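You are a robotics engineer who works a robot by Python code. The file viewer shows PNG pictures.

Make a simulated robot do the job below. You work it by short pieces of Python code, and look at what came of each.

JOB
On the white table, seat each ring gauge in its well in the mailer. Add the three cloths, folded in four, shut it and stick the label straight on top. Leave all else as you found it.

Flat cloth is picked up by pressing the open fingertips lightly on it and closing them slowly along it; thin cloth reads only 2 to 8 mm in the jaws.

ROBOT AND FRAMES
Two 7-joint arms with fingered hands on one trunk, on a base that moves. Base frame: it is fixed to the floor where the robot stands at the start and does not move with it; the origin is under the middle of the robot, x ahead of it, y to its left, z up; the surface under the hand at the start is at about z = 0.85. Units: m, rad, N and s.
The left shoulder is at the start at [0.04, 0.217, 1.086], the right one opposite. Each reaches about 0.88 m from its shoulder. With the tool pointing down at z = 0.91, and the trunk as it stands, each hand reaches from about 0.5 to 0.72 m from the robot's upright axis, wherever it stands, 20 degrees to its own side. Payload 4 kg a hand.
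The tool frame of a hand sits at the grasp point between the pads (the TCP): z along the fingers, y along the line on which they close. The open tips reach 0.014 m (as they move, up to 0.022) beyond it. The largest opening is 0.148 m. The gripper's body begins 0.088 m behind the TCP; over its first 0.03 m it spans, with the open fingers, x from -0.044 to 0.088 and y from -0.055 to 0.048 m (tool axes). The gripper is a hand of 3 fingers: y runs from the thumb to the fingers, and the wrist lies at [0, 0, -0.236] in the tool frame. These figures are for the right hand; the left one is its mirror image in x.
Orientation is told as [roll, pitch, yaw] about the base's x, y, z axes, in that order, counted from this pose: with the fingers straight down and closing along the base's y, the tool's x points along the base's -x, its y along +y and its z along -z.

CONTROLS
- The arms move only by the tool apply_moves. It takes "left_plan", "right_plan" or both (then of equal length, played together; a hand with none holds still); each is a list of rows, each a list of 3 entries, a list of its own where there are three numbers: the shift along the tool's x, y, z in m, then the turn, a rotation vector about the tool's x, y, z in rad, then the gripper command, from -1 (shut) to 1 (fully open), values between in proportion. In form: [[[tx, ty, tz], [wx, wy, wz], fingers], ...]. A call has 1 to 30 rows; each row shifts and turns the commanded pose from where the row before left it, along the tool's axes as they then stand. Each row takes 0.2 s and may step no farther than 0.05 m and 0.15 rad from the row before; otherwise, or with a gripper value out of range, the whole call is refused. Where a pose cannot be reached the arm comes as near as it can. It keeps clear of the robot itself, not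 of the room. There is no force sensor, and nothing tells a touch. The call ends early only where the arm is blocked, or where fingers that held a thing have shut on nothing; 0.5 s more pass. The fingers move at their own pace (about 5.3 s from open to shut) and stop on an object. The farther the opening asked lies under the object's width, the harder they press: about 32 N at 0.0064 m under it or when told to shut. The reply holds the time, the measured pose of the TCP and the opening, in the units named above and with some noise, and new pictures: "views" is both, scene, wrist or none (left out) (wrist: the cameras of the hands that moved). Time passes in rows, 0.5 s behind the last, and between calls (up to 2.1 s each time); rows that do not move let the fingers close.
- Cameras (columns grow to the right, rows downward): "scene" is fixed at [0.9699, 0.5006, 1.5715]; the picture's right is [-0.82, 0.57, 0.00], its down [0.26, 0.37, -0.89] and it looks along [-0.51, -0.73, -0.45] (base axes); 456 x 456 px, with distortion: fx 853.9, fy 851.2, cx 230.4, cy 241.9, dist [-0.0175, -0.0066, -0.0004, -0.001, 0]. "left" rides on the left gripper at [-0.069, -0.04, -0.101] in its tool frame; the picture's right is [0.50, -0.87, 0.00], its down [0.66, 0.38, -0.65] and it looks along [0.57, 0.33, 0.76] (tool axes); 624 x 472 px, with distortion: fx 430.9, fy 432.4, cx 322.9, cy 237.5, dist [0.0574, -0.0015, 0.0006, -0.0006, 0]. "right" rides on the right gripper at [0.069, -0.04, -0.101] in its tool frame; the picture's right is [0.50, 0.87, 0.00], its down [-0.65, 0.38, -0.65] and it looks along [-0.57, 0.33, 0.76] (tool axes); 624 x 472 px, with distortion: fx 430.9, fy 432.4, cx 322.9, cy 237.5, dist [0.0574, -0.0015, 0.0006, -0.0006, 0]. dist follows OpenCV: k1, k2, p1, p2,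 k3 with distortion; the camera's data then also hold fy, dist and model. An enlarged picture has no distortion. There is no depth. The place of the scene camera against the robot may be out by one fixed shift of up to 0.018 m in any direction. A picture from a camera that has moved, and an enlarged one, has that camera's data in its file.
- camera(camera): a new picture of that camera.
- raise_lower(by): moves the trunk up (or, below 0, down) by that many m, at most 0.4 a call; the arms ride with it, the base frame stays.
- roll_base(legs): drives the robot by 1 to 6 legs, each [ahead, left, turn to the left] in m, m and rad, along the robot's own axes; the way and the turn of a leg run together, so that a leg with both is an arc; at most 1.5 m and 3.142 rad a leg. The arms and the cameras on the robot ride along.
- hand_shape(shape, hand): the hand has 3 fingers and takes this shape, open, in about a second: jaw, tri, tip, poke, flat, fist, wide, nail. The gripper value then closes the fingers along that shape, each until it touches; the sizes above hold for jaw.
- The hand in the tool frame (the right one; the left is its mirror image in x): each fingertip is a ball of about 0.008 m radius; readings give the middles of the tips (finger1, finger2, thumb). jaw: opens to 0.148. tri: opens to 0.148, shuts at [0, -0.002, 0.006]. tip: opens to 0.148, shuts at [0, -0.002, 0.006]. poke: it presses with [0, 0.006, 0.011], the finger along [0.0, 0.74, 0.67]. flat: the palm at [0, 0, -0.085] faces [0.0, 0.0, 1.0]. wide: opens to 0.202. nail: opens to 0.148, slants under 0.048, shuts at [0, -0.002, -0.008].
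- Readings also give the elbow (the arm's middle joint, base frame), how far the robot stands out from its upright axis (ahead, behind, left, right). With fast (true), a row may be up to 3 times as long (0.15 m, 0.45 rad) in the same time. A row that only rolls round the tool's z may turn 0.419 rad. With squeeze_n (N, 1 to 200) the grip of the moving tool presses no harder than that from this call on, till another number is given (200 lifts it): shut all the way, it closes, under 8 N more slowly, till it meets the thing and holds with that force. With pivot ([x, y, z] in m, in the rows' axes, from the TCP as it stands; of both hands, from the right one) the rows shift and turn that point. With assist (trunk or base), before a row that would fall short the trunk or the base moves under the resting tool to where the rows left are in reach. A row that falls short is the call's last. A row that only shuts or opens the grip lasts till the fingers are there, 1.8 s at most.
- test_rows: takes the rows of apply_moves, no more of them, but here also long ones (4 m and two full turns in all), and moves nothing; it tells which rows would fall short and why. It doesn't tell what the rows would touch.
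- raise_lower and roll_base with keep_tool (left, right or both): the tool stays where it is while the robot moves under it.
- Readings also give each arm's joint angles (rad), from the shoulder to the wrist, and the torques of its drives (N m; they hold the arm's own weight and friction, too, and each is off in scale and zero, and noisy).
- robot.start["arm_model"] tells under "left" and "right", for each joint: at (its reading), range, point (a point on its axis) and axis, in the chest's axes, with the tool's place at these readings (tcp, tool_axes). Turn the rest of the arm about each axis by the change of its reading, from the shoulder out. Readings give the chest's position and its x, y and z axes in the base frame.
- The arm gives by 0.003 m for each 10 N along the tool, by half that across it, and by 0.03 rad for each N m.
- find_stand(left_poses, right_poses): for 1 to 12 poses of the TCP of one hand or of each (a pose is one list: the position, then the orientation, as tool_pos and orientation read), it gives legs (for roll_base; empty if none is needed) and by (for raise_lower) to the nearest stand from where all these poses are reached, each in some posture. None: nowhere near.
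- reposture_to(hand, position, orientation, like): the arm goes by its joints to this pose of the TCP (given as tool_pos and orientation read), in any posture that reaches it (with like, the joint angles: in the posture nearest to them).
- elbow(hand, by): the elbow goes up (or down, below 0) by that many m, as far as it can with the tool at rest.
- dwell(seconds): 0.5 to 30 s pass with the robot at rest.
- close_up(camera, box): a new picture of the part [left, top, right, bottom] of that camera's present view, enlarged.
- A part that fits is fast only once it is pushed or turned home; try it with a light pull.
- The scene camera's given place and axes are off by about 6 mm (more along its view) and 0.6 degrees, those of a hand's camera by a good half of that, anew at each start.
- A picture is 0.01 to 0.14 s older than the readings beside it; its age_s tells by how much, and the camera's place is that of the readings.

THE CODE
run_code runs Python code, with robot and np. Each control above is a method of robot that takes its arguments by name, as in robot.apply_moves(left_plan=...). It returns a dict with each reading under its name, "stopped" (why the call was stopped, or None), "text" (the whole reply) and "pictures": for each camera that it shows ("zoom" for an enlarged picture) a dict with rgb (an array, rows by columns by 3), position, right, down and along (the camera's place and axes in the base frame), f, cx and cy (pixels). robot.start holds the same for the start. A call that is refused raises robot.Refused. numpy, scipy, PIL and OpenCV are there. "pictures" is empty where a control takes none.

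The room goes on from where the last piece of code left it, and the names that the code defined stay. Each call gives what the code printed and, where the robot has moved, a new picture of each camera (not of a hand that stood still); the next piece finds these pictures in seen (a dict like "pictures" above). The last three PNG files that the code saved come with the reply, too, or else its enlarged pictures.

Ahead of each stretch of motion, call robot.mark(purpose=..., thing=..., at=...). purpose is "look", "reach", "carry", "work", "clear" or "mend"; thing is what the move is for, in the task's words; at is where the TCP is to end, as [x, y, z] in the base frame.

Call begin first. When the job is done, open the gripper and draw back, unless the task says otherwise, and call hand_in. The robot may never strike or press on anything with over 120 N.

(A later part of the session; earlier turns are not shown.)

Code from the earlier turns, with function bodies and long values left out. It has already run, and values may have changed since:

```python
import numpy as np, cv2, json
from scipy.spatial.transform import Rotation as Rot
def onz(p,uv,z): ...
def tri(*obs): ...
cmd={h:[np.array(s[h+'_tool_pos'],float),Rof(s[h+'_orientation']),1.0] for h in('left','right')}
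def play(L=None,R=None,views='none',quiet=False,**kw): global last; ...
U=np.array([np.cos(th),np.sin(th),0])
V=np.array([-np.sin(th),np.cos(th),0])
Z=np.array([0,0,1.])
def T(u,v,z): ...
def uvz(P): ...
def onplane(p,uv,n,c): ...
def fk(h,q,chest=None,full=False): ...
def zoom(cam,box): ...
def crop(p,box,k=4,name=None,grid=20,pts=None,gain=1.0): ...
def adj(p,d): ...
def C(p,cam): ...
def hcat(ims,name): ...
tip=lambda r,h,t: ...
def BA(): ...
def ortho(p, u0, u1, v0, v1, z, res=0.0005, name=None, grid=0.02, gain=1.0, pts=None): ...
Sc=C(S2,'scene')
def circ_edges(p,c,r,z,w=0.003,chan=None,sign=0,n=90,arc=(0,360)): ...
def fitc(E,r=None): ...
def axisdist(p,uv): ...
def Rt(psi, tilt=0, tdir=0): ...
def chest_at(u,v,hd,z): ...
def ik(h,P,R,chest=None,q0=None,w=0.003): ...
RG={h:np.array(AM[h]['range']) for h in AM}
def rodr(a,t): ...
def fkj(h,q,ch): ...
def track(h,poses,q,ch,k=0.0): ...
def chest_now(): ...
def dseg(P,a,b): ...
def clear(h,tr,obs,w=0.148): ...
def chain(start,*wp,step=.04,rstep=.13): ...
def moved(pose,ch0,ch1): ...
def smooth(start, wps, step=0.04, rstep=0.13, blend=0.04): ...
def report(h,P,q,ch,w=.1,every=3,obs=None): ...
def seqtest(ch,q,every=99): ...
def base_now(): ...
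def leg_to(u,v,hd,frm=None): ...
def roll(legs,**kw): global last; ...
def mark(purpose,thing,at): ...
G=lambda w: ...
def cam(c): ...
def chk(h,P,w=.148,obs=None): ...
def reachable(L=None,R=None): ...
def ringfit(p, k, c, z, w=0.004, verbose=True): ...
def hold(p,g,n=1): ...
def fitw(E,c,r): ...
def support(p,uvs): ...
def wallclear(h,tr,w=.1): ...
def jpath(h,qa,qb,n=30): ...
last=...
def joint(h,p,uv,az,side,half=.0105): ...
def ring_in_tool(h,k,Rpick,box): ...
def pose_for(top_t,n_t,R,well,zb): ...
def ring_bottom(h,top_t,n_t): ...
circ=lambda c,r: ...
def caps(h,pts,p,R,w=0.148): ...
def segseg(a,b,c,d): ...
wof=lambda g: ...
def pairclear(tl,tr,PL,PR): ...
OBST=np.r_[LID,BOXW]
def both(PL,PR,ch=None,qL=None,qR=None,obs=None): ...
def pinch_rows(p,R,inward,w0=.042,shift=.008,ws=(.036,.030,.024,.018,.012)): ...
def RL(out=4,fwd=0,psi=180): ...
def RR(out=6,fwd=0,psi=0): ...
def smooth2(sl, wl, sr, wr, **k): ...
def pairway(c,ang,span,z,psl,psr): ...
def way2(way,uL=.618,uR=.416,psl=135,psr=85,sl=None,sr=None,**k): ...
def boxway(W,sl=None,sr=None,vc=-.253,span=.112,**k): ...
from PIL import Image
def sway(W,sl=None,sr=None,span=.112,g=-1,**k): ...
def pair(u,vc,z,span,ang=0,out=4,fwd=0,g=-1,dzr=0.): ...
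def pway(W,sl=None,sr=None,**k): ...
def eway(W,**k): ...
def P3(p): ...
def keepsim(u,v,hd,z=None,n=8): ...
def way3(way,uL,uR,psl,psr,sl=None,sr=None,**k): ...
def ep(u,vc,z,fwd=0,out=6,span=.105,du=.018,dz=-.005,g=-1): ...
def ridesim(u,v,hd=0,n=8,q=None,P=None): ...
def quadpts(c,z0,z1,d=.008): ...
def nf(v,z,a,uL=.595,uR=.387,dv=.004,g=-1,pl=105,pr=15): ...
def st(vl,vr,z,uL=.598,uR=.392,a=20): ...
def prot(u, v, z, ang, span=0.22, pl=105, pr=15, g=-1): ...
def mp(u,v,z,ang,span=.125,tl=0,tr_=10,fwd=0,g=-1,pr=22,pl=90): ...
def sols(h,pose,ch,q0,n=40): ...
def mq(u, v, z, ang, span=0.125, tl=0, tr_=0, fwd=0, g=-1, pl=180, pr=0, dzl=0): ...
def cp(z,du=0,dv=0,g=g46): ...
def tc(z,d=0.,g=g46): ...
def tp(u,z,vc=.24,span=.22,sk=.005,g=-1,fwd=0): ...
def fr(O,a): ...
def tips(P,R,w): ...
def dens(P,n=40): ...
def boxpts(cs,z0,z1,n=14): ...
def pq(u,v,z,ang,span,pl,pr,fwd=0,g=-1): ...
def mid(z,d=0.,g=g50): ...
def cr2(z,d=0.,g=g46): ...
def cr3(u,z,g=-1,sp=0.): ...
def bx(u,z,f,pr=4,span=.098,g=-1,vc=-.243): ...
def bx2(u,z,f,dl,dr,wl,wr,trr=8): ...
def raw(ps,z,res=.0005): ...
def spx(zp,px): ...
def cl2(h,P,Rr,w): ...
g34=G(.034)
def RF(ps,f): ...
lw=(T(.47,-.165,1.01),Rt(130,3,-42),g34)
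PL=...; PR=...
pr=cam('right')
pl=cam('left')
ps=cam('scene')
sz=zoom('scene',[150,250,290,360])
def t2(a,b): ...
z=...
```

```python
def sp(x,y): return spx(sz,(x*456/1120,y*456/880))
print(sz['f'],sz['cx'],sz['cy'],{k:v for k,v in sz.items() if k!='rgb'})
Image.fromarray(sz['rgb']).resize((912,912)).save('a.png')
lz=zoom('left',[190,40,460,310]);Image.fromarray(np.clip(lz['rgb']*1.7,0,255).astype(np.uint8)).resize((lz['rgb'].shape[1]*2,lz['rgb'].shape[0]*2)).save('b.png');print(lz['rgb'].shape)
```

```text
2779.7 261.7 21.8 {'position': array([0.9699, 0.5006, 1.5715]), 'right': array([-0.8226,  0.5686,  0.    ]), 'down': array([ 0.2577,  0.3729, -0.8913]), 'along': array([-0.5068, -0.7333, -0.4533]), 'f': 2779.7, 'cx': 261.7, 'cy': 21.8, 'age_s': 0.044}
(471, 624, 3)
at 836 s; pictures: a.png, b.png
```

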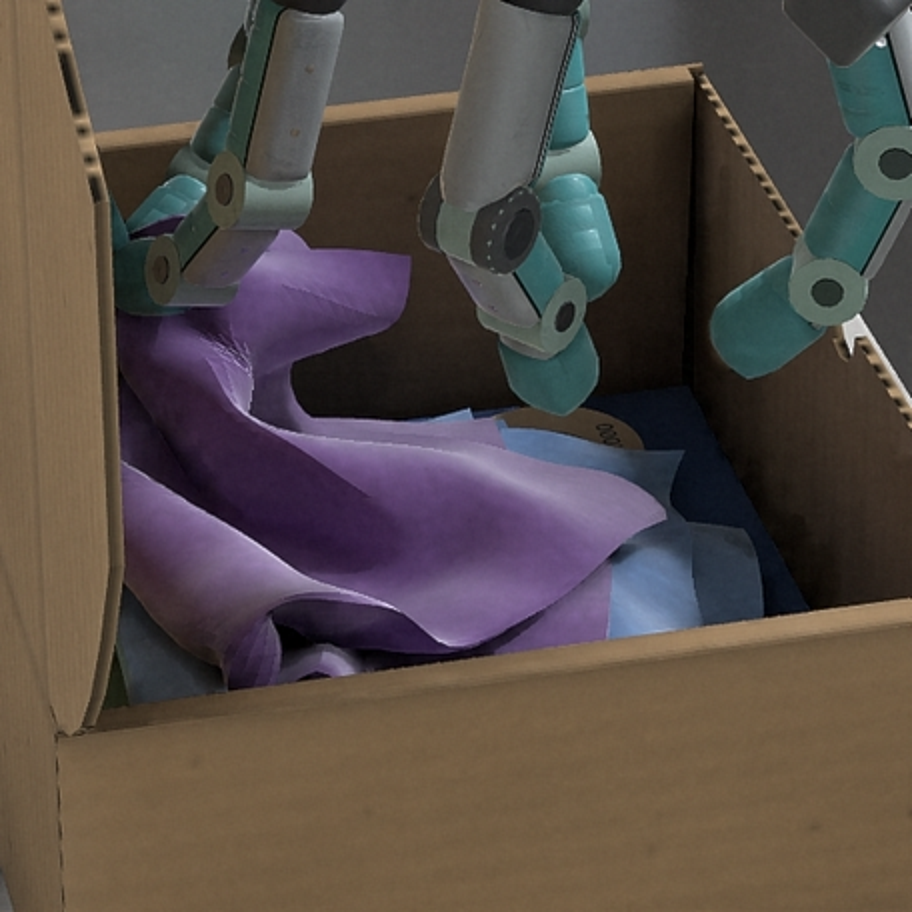

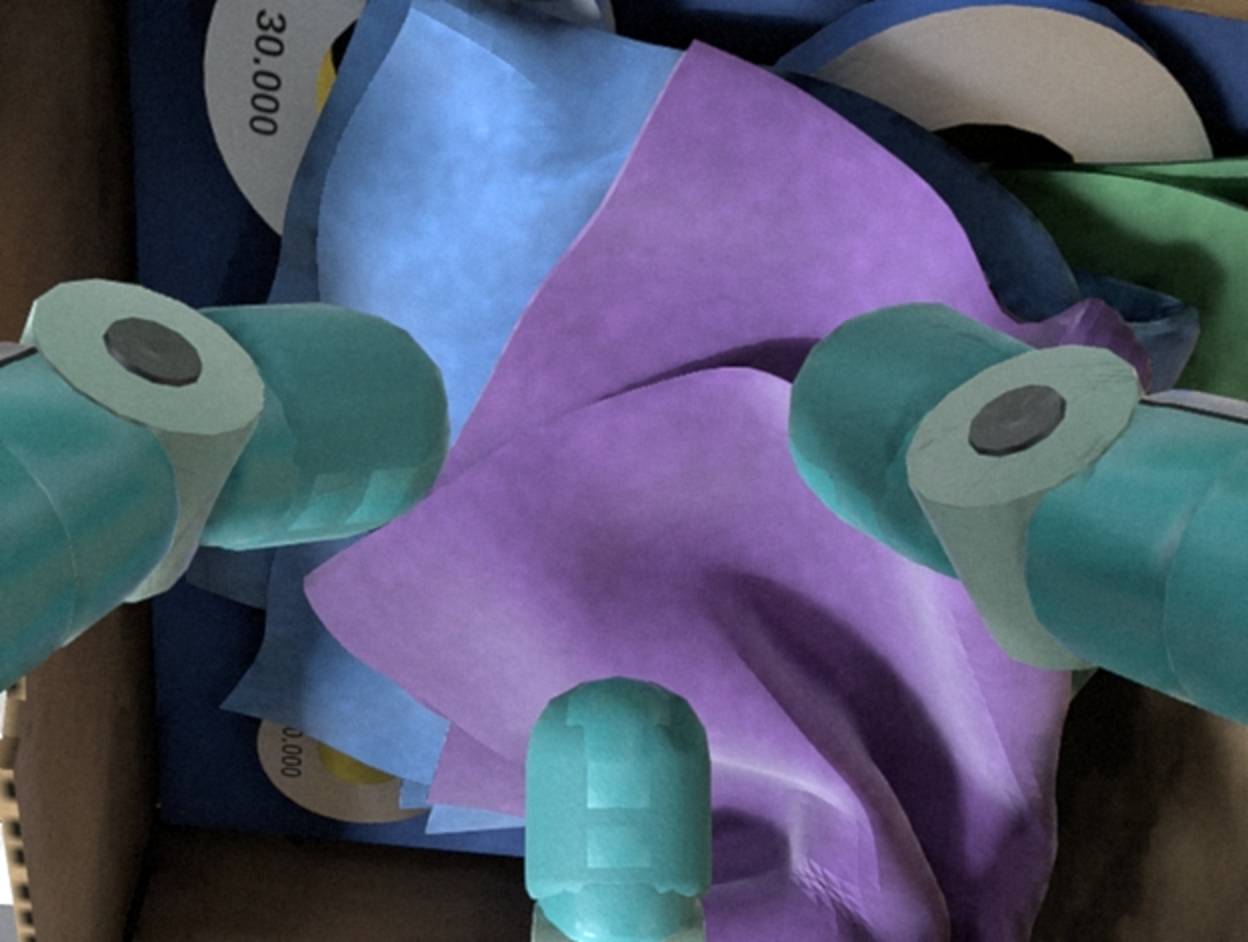

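```python
def t3(s,l):
    r=tri((Sc,spx(sz,np.array(s)/2)),(lz,np.array(l)/2));return uvz(r[0]),np.round(r[1],4)
print('corner',t3((666,516),(306,580)))
print('low',t3((447,645),(750,367)))
print('LR',t3((500,419),(432,803)))
print('blue',t3((684,451),(222,708)))
r=tri((Sc,spx(sz,np.array((411,255))/2)),(pr,np.array((1017,373))/2));print('UR',uvz(r[0]),r[1])
r=tri((Sc,spx(sz,np.array((411,255))/2)),(pr,np.array((981,312))/2));print('UR',uvz(r[0]),r[1])
for s in [(666,516),(620,545),(560,592),(500,632),(447,645),(400,610),(330,590),(270,610),(230,685)]:
    print(s,[uvz(onz(Sc,spx(sz,np.array(s)/2),z)).round(3) for z in (.9,.92)])
for l in [(306,580),(440,485),(600,400),(750,367),(790,380),(695,42),(620,175),(540,300),(460,440),(930,185),(1010,320),(1090,300)]:
    print(l,[uvz(onz(lz,np.array(l)/2,z)).round(3) for z in (.89,.9,.92)])
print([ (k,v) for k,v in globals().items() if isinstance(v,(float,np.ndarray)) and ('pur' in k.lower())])
```

```text
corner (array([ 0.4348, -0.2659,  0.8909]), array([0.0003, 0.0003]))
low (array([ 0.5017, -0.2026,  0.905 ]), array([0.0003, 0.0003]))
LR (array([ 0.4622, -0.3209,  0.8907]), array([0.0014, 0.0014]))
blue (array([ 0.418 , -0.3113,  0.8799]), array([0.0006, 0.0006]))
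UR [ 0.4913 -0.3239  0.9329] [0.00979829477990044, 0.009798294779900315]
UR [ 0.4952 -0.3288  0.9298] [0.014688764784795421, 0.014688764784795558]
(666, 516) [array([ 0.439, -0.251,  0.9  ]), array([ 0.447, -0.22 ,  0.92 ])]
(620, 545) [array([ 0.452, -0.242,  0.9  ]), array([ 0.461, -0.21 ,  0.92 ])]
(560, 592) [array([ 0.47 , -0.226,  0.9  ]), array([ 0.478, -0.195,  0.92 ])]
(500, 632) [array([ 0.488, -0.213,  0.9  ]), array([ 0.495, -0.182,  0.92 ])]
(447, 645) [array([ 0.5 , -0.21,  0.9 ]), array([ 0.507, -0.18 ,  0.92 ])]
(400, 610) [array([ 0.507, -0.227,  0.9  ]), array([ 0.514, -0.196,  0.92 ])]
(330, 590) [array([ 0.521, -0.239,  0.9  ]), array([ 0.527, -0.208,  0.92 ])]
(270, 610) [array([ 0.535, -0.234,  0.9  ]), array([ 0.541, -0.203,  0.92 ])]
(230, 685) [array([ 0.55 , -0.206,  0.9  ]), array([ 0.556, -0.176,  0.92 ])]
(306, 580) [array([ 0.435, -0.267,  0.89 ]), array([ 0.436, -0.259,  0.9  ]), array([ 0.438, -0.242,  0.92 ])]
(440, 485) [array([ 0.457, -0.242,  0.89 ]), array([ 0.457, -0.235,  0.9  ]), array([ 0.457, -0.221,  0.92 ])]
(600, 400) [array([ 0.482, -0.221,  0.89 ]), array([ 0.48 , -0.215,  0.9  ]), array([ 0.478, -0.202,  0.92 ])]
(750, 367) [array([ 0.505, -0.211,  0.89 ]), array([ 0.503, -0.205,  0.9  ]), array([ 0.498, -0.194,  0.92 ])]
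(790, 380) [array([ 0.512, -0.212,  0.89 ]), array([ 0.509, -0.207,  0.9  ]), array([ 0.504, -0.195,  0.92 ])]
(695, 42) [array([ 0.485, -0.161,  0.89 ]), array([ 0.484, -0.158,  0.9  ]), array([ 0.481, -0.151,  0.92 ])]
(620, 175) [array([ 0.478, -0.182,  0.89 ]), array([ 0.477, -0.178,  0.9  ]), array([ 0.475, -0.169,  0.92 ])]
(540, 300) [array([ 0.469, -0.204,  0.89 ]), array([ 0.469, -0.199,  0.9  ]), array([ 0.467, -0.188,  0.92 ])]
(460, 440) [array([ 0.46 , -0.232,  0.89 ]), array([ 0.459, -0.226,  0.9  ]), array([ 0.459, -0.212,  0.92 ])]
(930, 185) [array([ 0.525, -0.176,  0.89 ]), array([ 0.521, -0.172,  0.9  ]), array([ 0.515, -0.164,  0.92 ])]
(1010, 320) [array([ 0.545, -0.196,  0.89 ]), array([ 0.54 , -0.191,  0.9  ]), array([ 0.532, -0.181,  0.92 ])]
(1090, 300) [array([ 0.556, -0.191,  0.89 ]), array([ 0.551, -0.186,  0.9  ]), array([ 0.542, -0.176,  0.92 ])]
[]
at 836 s; pictures: none, as the robot has not moved
```

```python
def curve3(S,Lp,sz=sz,lz=lz,k=2):
    Lp=np.array(Lp,float);D=np.vstack([np.linspace(a,b,20) for a,b in zip(Lp[:-1],Lp[1:])])
    for s in S:
        rs=[tri((Sc,spx(sz,np.array(s)/2)),(lz,l/k)) for l in D]
        e=np.array([r[1][0] for r in rs]);idx=[i for i in range(len(e)) if e[i]<.001 and e[i]<=e[max(i-1,0)] and e[i]<=e[min(i+1,len(e)-1)]]
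        print(s,[(uvz(rs[i][0]).round(3).tolist(),round(e[i],4)) for i in idx][:3])
print('front');curve3([(660,503),(620,474),(560,458),(500,448),(400,441),(300,433),(255,418)],[(306,580),(315,612),(345,652),(420,700),(470,735),(520,760),(620,765),(720,757),(790,775),(850,805)])
print('left');curve3([(620,545),(590,568),(560,592),(500,632),(447,645),(400,610)],[(306,580),(385,522),(440,485),(520,440),(600,400),(680,375),(750,367),(790,380),(850,420)])
im=Image.fromarray(np.clip(zoom('left',[210,150,370,290])['rgb']*1.8,0,255).astype(np.uint8));im.resize((1248,942)).save('a.png')
im=Image.fromarray(np.clip(zoom('scene',[185,295,261,350])['rgb']*1.5,0,255).astype(np.uint8));im.resize((912,912)).save('b.png')
```

```text
front
(660, 503) [([0.436, -0.266, 0.895], np.float64(0.0))]
(620, 474) [([0.443, -0.276, 0.897], np.float64(0.0)), ([0.443, -0.277, 0.897], np.float64(0.0003))]
(560, 458) [([0.456, -0.283, 0.899], np.float64(0.0001))]
(500, 448) [([0.468, -0.294, 0.898], np.float64(0.0001)), ([0.468, -0.293, 0.898], np.float64(0.0003))]
(400, 441) [([0.492, -0.292, 0.904], np.float64(0.0))]
(300, 433) [([0.52, -0.27, 0.923], np.float64(0.0001)), ([0.522, -0.267, 0.926], np.float64(0.0009))]
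(255, 418) [([0.531, -0.27, 0.929], np.float64(0.0))]
left
(620, 545) [([0.454, -0.235, 0.904], np.float64(0.0)), ([0.456, -0.228, 0.909], np.float64(0.0006))]
(590, 568) [([0.464, -0.225, 0.906], np.float64(0.0)), ([0.467, -0.215, 0.913], np.float64(0.001))]
(560, 592) [([0.47, -0.225, 0.9], np.float64(0.0009)), ([0.473, -0.217, 0.906], np.float64(0.0))]
(500, 632) [([0.489, -0.208, 0.903], np.float64(0.0)), ([0.49, -0.204, 0.906], np.float64(0.0008))]
(447, 645) [([0.502, -0.203, 0.905], np.float64(0.0003)), ([0.502, -0.202, 0.905], np.float64(0.0))]
(400, 610) [([0.513, -0.2, 0.917], np.float64(0.0001))]
at 836 s; pictures: a.png, b.png
```

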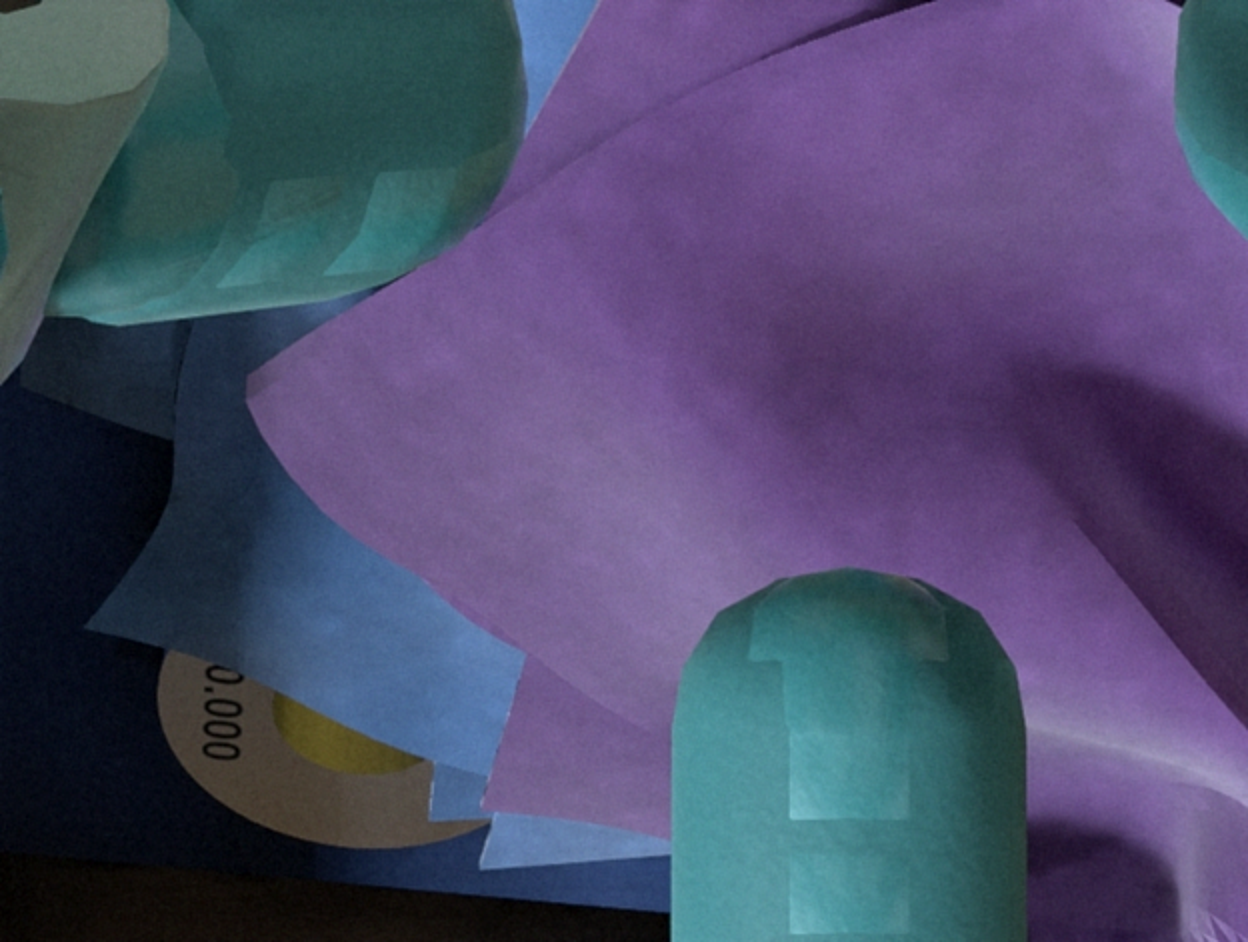

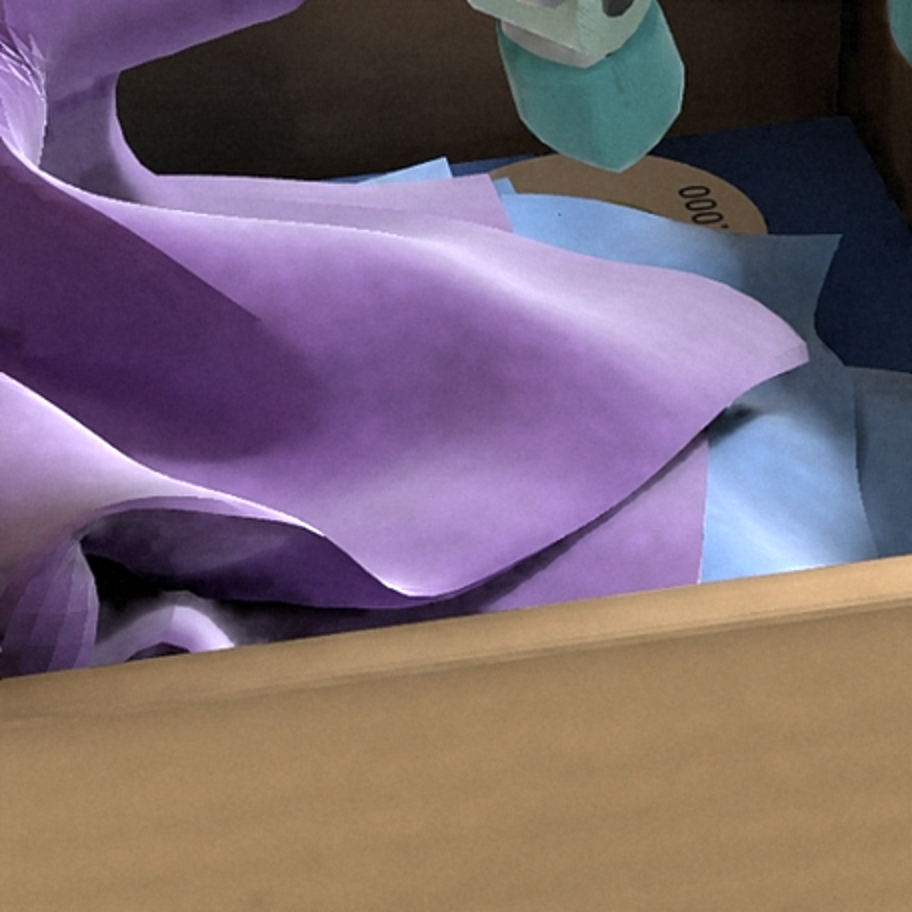

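```python
print('lowerfront');curve3([(611,565),(610,600),(608,632)],[(400,560),(460,440),(500,365),(540,300),(580,235),(620,175),(695,42)])
print('bluefront');curve3([(693,560),(697,620)],[(300,500),(330,310),(318,240),(350,120),(412,8)])
print(RG['left'][6],last['left_joint angles'])
PLg=T(.488,-.227,.909);RLg=Rt(200,10,-80)
print(tips(PLg,RLg,.046))
PL=smooth(cmd['left'],[(T(.484,-.212,.965),RLg,G(.046)),(PLg,RLg,G(.046))],step=.03,rstep=.15,blend=.02)
o=both(PL,[tuple(cmd['right'])]*len(PL))
```

```text
lowerfront
(611, 565) [([0.458, -0.228, 0.903], np.float64(0.0)), ([0.459, -0.22, 0.909], np.float64(0.0005))]
(610, 600) [([0.459, -0.229, 0.894], np.float64(0.0009)), ([0.463, -0.211, 0.905], np.float64(0.0)), ([0.464, -0.206, 0.909], np.float64(0.0003))]
(608, 632) [([0.463, -0.212, 0.897], np.float64(0.0008)), ([0.468, -0.194, 0.909], np.float64(0.0002)), ([0.47, -0.186, 0.914], np.float64(0.0))]
bluefront
(693, 560) [([0.433, -0.247, 0.89], np.float64(0.0002))]
(697, 620) [([0.434, -0.241, 0.878], np.float64(0.0))]
[-3.002  3.002] [1.609, 0.37, -1.782, 1.283, -1.969, 1.599, 1.129]
[array([ 0.5187, -0.2333,  0.9049]), array([ 0.4682, -0.2515,  0.9066]), array([ 0.4777, -0.1994,  0.8978])]
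left rows 12 err 0.0 box (0.022, 'prox', 10) wall (0.353, 'prox', 11) q [ 1.32  0.21 -1.59  0.97 -2.05  1.47  2.25] elb [ 0.27 -0.02  1.2 ]
right rows 12 err 0.0001 box (0.008, 'prox', 0) wall (0.3, 'fing', 0) q [ 1.55  0.01 -2.    0.84 -1.87  1.23  0.81] elb [ 0.28 -0.47  1.27]
pair (0.009, 'palm', 'prox', 11)
at 836 s; pictures: none, as the robot has not moved
```

```python
rz=zoom('right',[335,290,495,411]);Image.fromarray(np.clip(rz['rgb']*1.2,0,255).astype(np.uint8)).resize((1248,942)).save('a.png')
r=tri((pr,np.array((781,797))/2),(pl,np.array((690,105))/2));print(uvz(r[0]),r[1])
```

```text
[ 0.4821 -0.1575  0.9019] [0.001260971277564322, 0.0012609712775642798]
at 836 s; pictures: a.png
```

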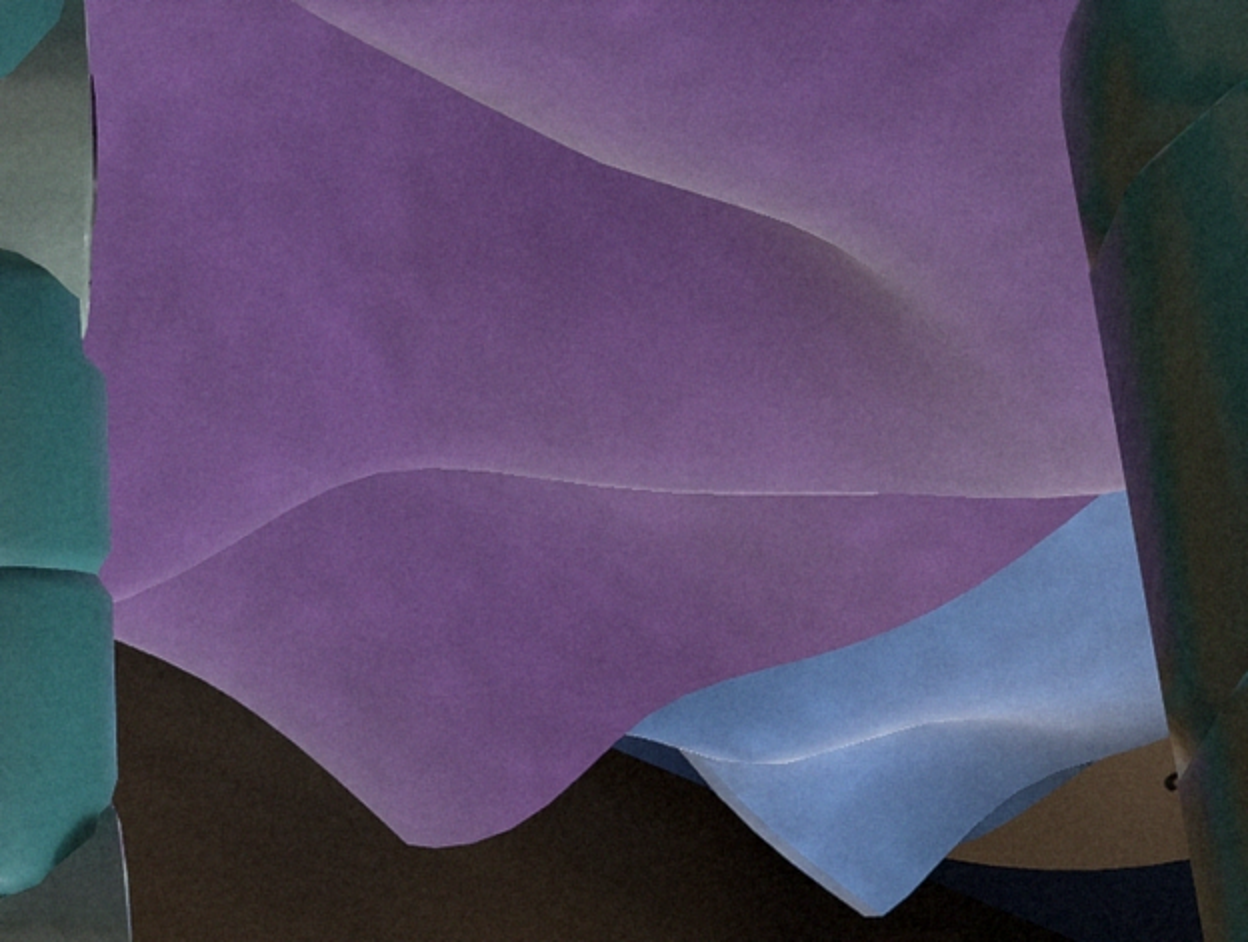

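```python
PLg=T(.453,-.263,.9055);RLg=Rt(92,11,0)
print(tips(PLg,RLg,.046))
Rr2=Rot.from_rotvec(U*np.radians(14)).as_matrix()@RF(75,16)
print(uvz(Rr2[:,2]))
Pr2=T(.548,-.305,.958)
PL,PR=pway([((T(.456,-.225,.985),Rt(105,6,0),G(.046)),(Pr2,Rr2,-1)),((T(.455,-.263,.945),RLg,G(.046)),(Pr2,Rr2,-1)),((PLg,RLg,G(.046)),(Pr2,Rr2,-1))],step=.025,rstep=.12,blend=.015)
o=both(PL,PR)
```

```text
[array([ 0.4399, -0.2904,  0.8968]), array([ 0.438 , -0.2367,  0.8965]), array([ 0.4846, -0.2619,  0.9055])]
[ 0.2756  0.2326 -0.9327]
left rows 9 err 0.0 box (0.008, 'prox', 8) wall (0.386, 'prox', 0) q [ 1.45  0.15 -1.9   1.28 -2.16  1.34  0.89] elb [ 0.28 -0.04  1.24]
right rows 9 err 0.0 box (0.008, 'prox', 0) wall (0.3, 'fing', 0) q [ 1.5   0.17 -1.85  0.98 -1.8   1.07  0.83] elb [ 0.28 -0.53  1.25]
pair (0.008, 'prox', 'prox', 6)
at 836 s; pictures: none, as the robot has not moved
```

```python
mark('mend','purple cloth: loose upper left corner',PLg)
r=play(PL,PR,views='both')
sz=zoom('scene',[170,265,270,365]);Image.fromarray(np.clip(sz['rgb']*1.4,0,255).astype(np.uint8)).resize((912,912)).save('a.png')
Image.fromarray(np.clip(r['pictures']['left']['rgb']*1.3,0,255).astype(np.uint8)).resize((1248,944)).save('b.png')
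```

```text
t 838.9 stopped None
left [0.3343, -0.4047, 0.9053] [-10.9   0.2  72. ] w 0.0452 err [ 0.0007 -0.0009 -0.0002] q [1.457, 0.157, -1.897, 1.299, -2.169, 1.349, 0.902]
right [0.4074, -0.4776, 0.9581] [-12.  -17.8  54.6] w 0.013 err [-0.0007 -0.0014  0.0001] q [1.504, 0.182, -1.857, 1.018, -1.817, 1.065, 0.866]
at 839 s; pictures: scene, right, left, a.png, b.png
```

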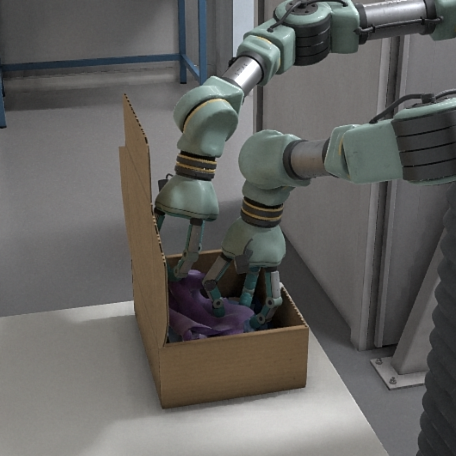

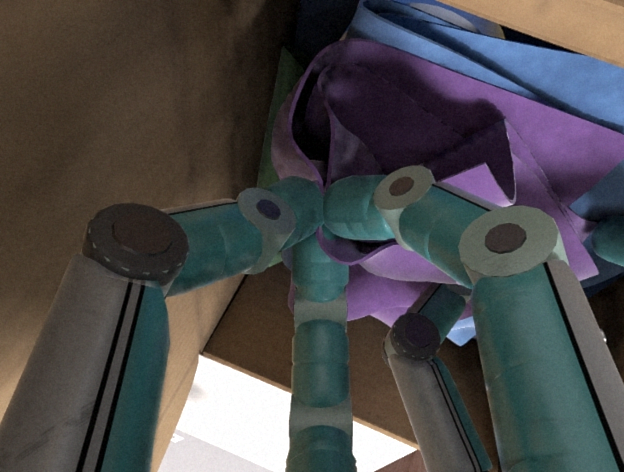

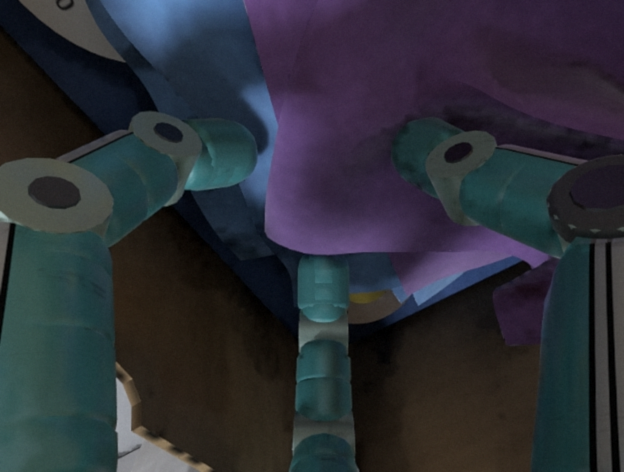

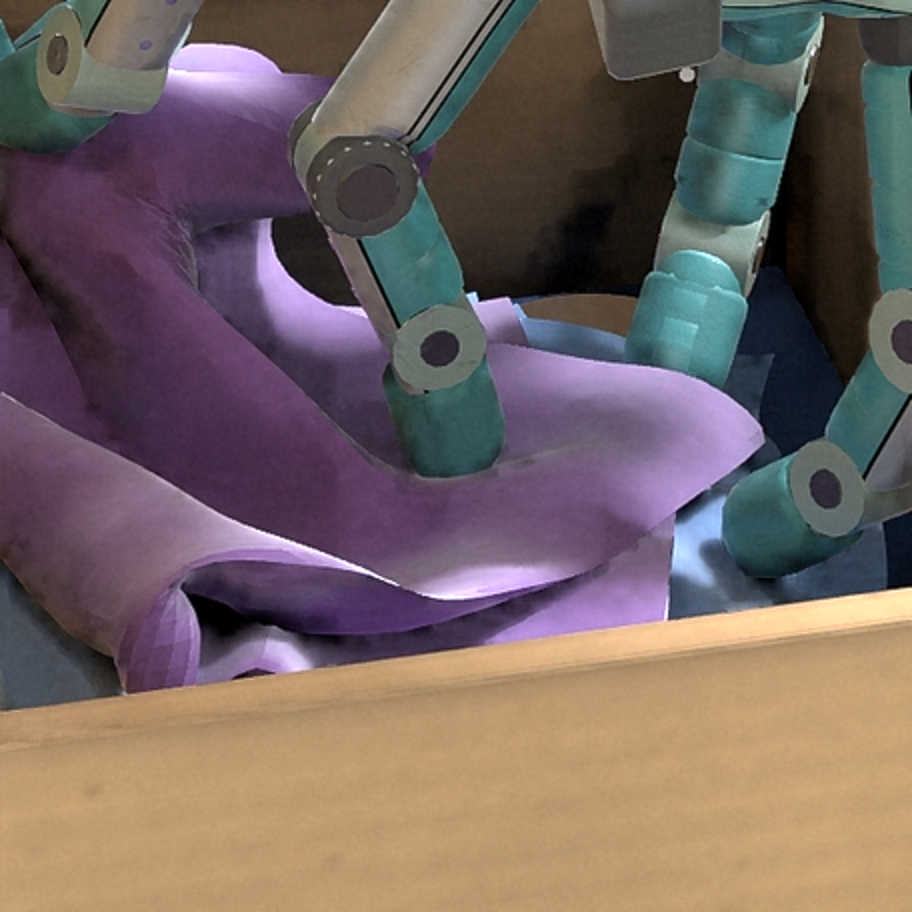

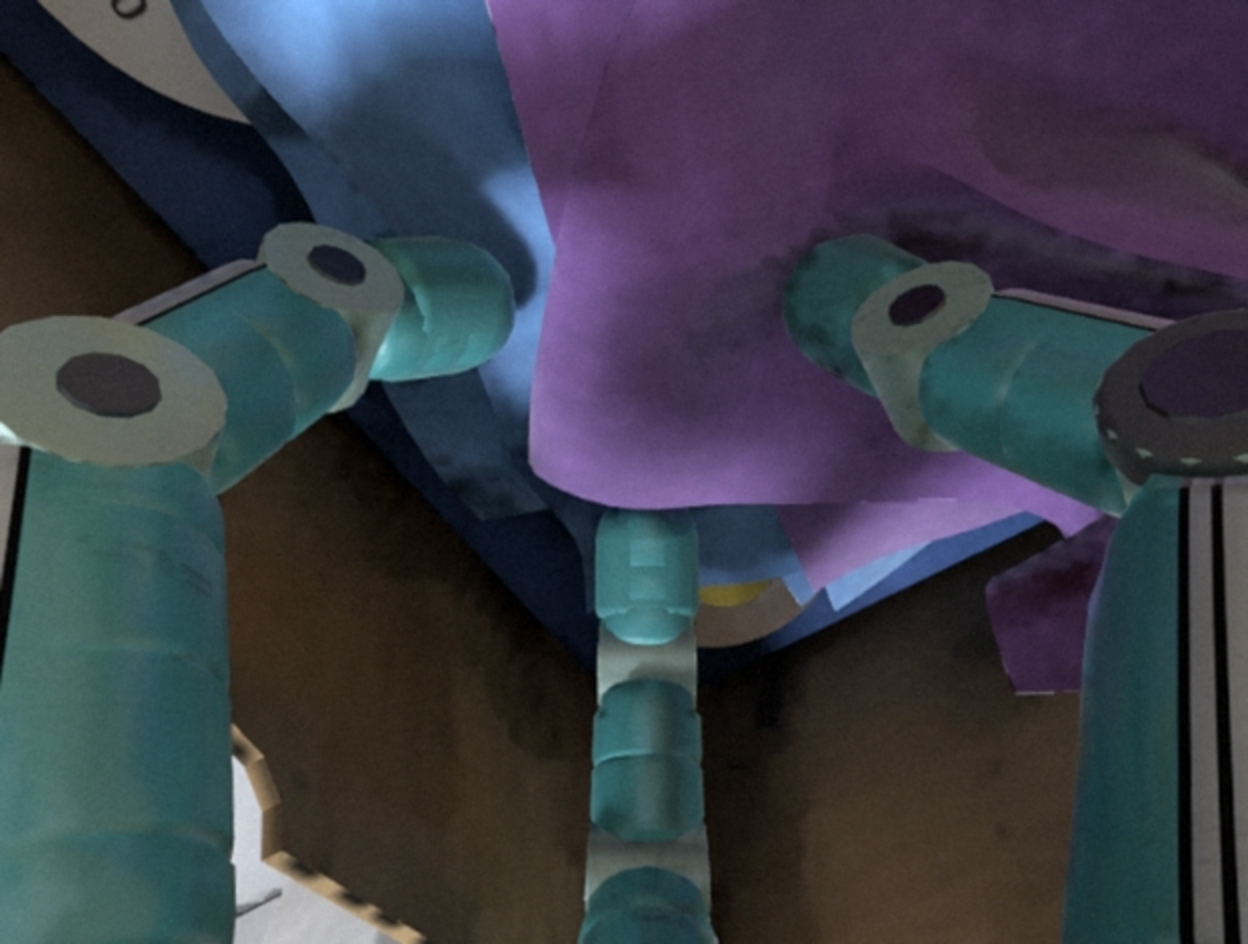

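```python
ws=[.041,.036,.031,.026,.021,.016,.011,.006,0]
dz=[0,0,.001,.002,.004,.006,.008,.009,.009]
PL=[(PLg+Z*d,RLg,G(w) if w>0 else -1) for w,d in zip(ws,dz)]
PL+=[PL[-1]]*2
r=play(PL,None,views='both')
sz=zoom('scene',[170,265,270,365]);Image.fromarray(np.clip(sz['rgb']*1.4,0,255).astype(np.uint8)).resize((912,912)).save('a.png')
```

```text
t 841.6 stopped None
left [0.3345, -0.4052, 0.914] [-10.9   0.2  72. ] w 0.0209 err [ 0.0009 -0.0014 -0.0005] q [1.475, 0.161, -1.894, 1.309, -2.162, 1.363, 0.899]
at 842 s; pictures: scene, left, a.png
```

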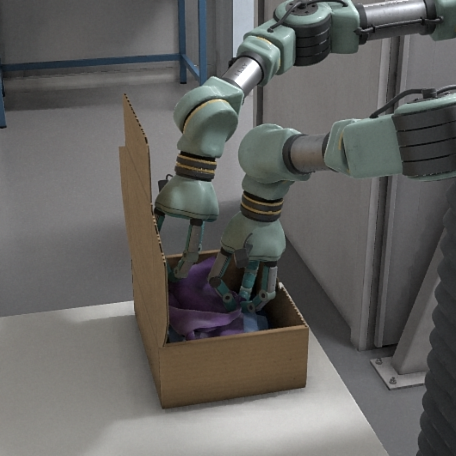

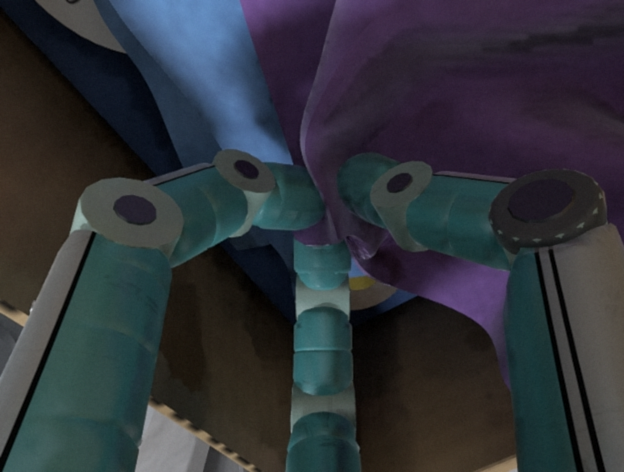

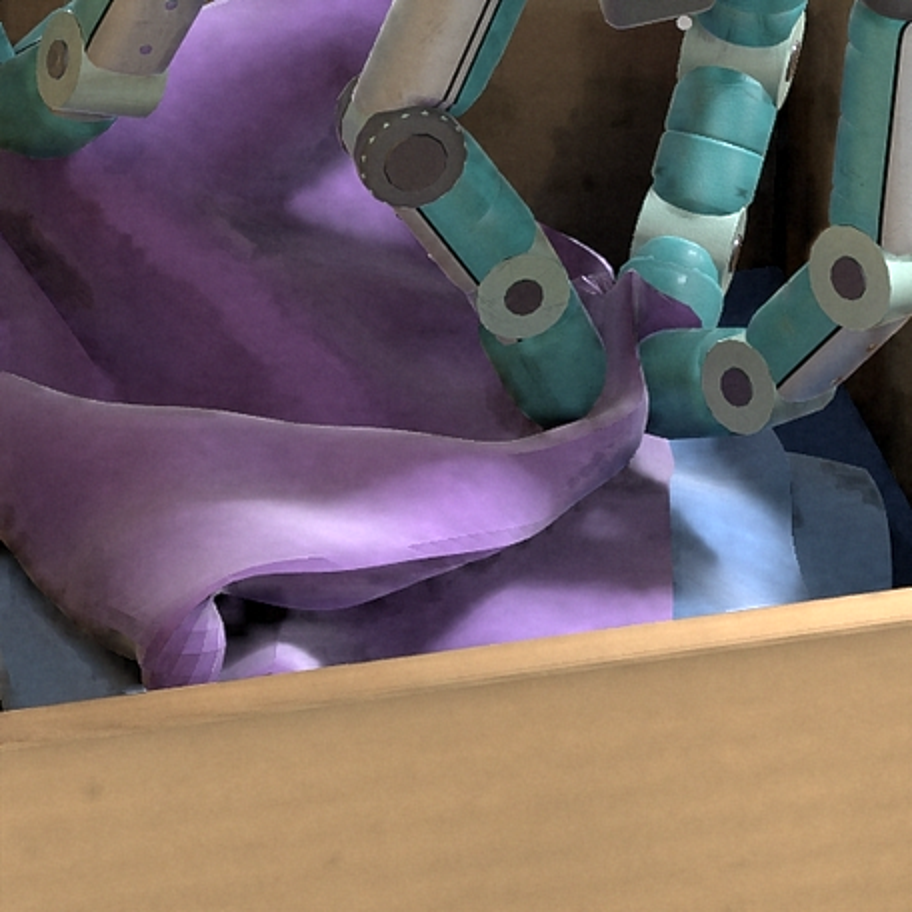

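```python
mark('work','purple cloth: even the upper half',T(.475,-.175,.93))
PL=smooth(cmd['left'],[(T(.459,-.256,.94),RLg,-1)],step=.012)
r=play(PL,None,views='both')
sz=zoom('scene',[170,255,270,355]);Image.fromarray(np.clip(sz['rgb']*1.4,0,255).astype(np.uint8)).resize((912,912)).save('a.png')
pr=cam('right');Image.fromarray(np.clip(pr['rgb']*1.2,0,255).astype(np.uint8)).resize((1248,944)).save('b.png')
```

```text
t 842.7 stopped None
left [0.3421, -0.4009, 0.9391] [-10.9   0.2  71.9] w 0.0209 err [ 0.0004 -0.0016 -0.0009] q [1.536, 0.178, -1.908, 1.33, -2.107, 1.372, 0.878]
at 843 s; pictures: scene, left, a.png, b.png
```

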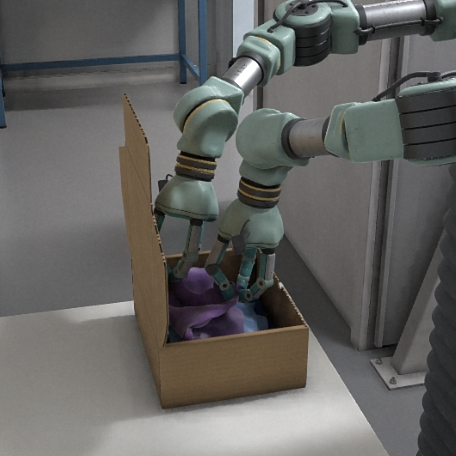

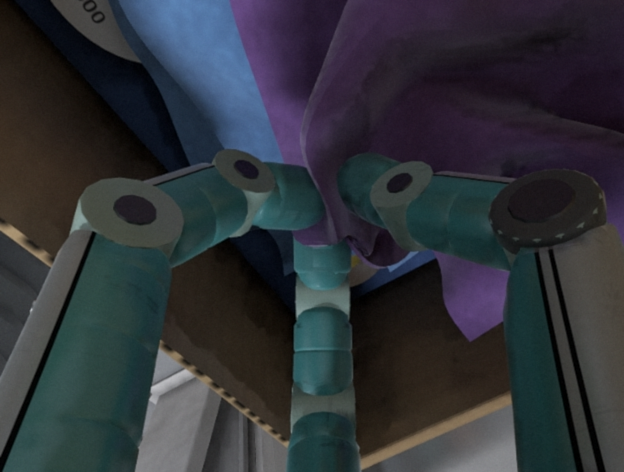

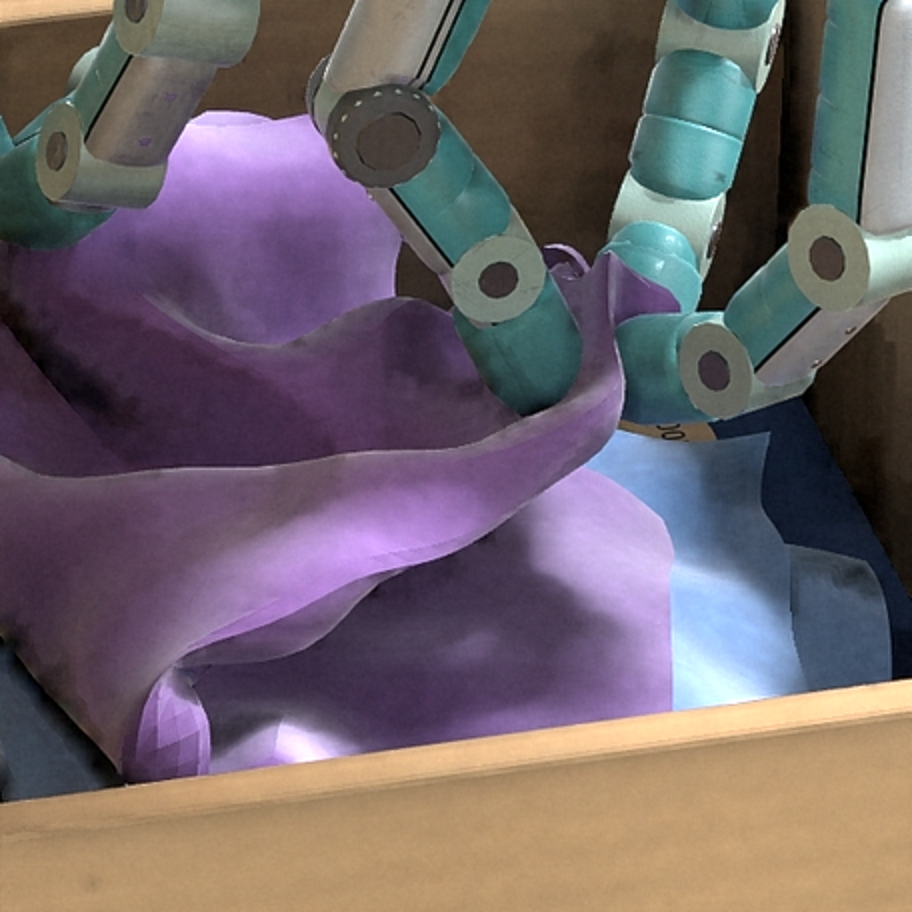

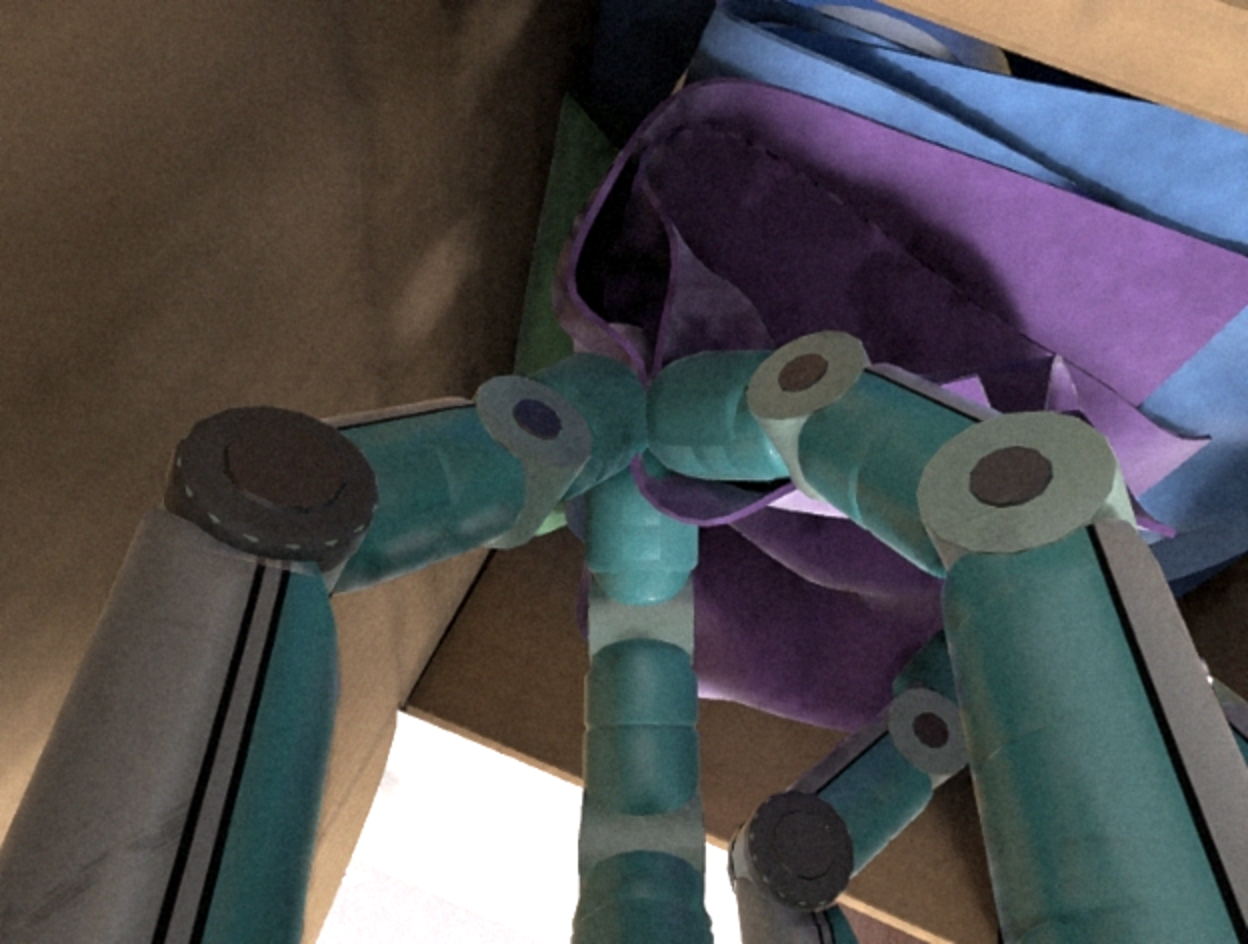

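```python
RL1=Rt(80,12,25);RL2=Rt(76,14,50)
Rr3=Rot.from_rotvec(U*np.radians(10)).as_matrix()@RF(75,16)
W=[((T(.495,-.205,.985),RL1,-1),(T(.549,-.307,.96),Rr2,-1)),((T(.515,-.185,.975),RL2,-1),(T(.549,-.309,.955),Rr3,-1)),((T(.508,-.183,.945),RL2,-1),(T(.543,-.311,.94),Rr3,-1))]
PL,PR=pway(W,step=.016,rstep=.08,blend=.015)
PLw=[(p[0],p[1],G(.021)) for p in PL];PRw=[(p[0],p[1],G(.013)) for p in PR]
o=both(PLw,PRw)
print([round(float(np.linalg.norm(a[0]-b[0])),3) for a,b in zip(PL,PR)])
```

```text
left rows 10 err 0.0 box (0.019, 'fing', 9) wall (0.336, 'prox', 7) q [ 1.57  0.12 -2.04  1.02 -1.99  1.45  0.29] elb [ 0.28 -0.05  1.27]
right rows 10 err 0.0001 box (0.005, 'prox', 2) wall (0.301, 'fing', 3) q [ 1.49  0.15 -1.9   0.98 -1.85  1.09  0.87] elb [ 0.28 -0.52  1.25]
pair (0.008, 'prox', 'prox', 0)
[0.102, 0.102, 0.104, 0.108, 0.114, 0.121, 0.127, 0.13, 0.132, 0.133]
at 843 s; pictures: none, as the robot has not moved
```

```python
def look3(box=[160,255,270,365]):
    global sz,pr,pl
    sz=zoom('scene',box);Image.fromarray(np.clip(sz['rgb']*1.4,0,255).astype(np.uint8)).resize((912,912)).save('a.png')
    pr=cam('right');Image.fromarray(np.clip(pr['rgb']*1.25,0,255).astype(np.uint8)).resize((1248,944)).save('b.png')
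    pl=cam('left');Image.fromarray(np.clip(pl['rgb']*1.5,0,255).astype(np.uint8)).resize((1248,944)).save('c.png')
r=play(PL,PR);look3()
```

```text
t 845.1 stopped None
left [0.4125, -0.353, 0.9467] [ -6.2 -12.2  55.7] w 0.0203 err [-0.0005 -0.0051  0.0017] q [1.581, 0.122, -2.033, 1.049, -1.993, 1.454, 0.295]
right [0.4019, -0.4767, 0.9404] [-12.8 -14.3  55.1] w 0.013 err [0.0005 0.0034 0.0004] q [1.499, 0.154, -1.901, 1.012, -1.855, 1.08, 0.895]
at 846 s; pictures: scene, right, left, a.png, b.png, c.png
```

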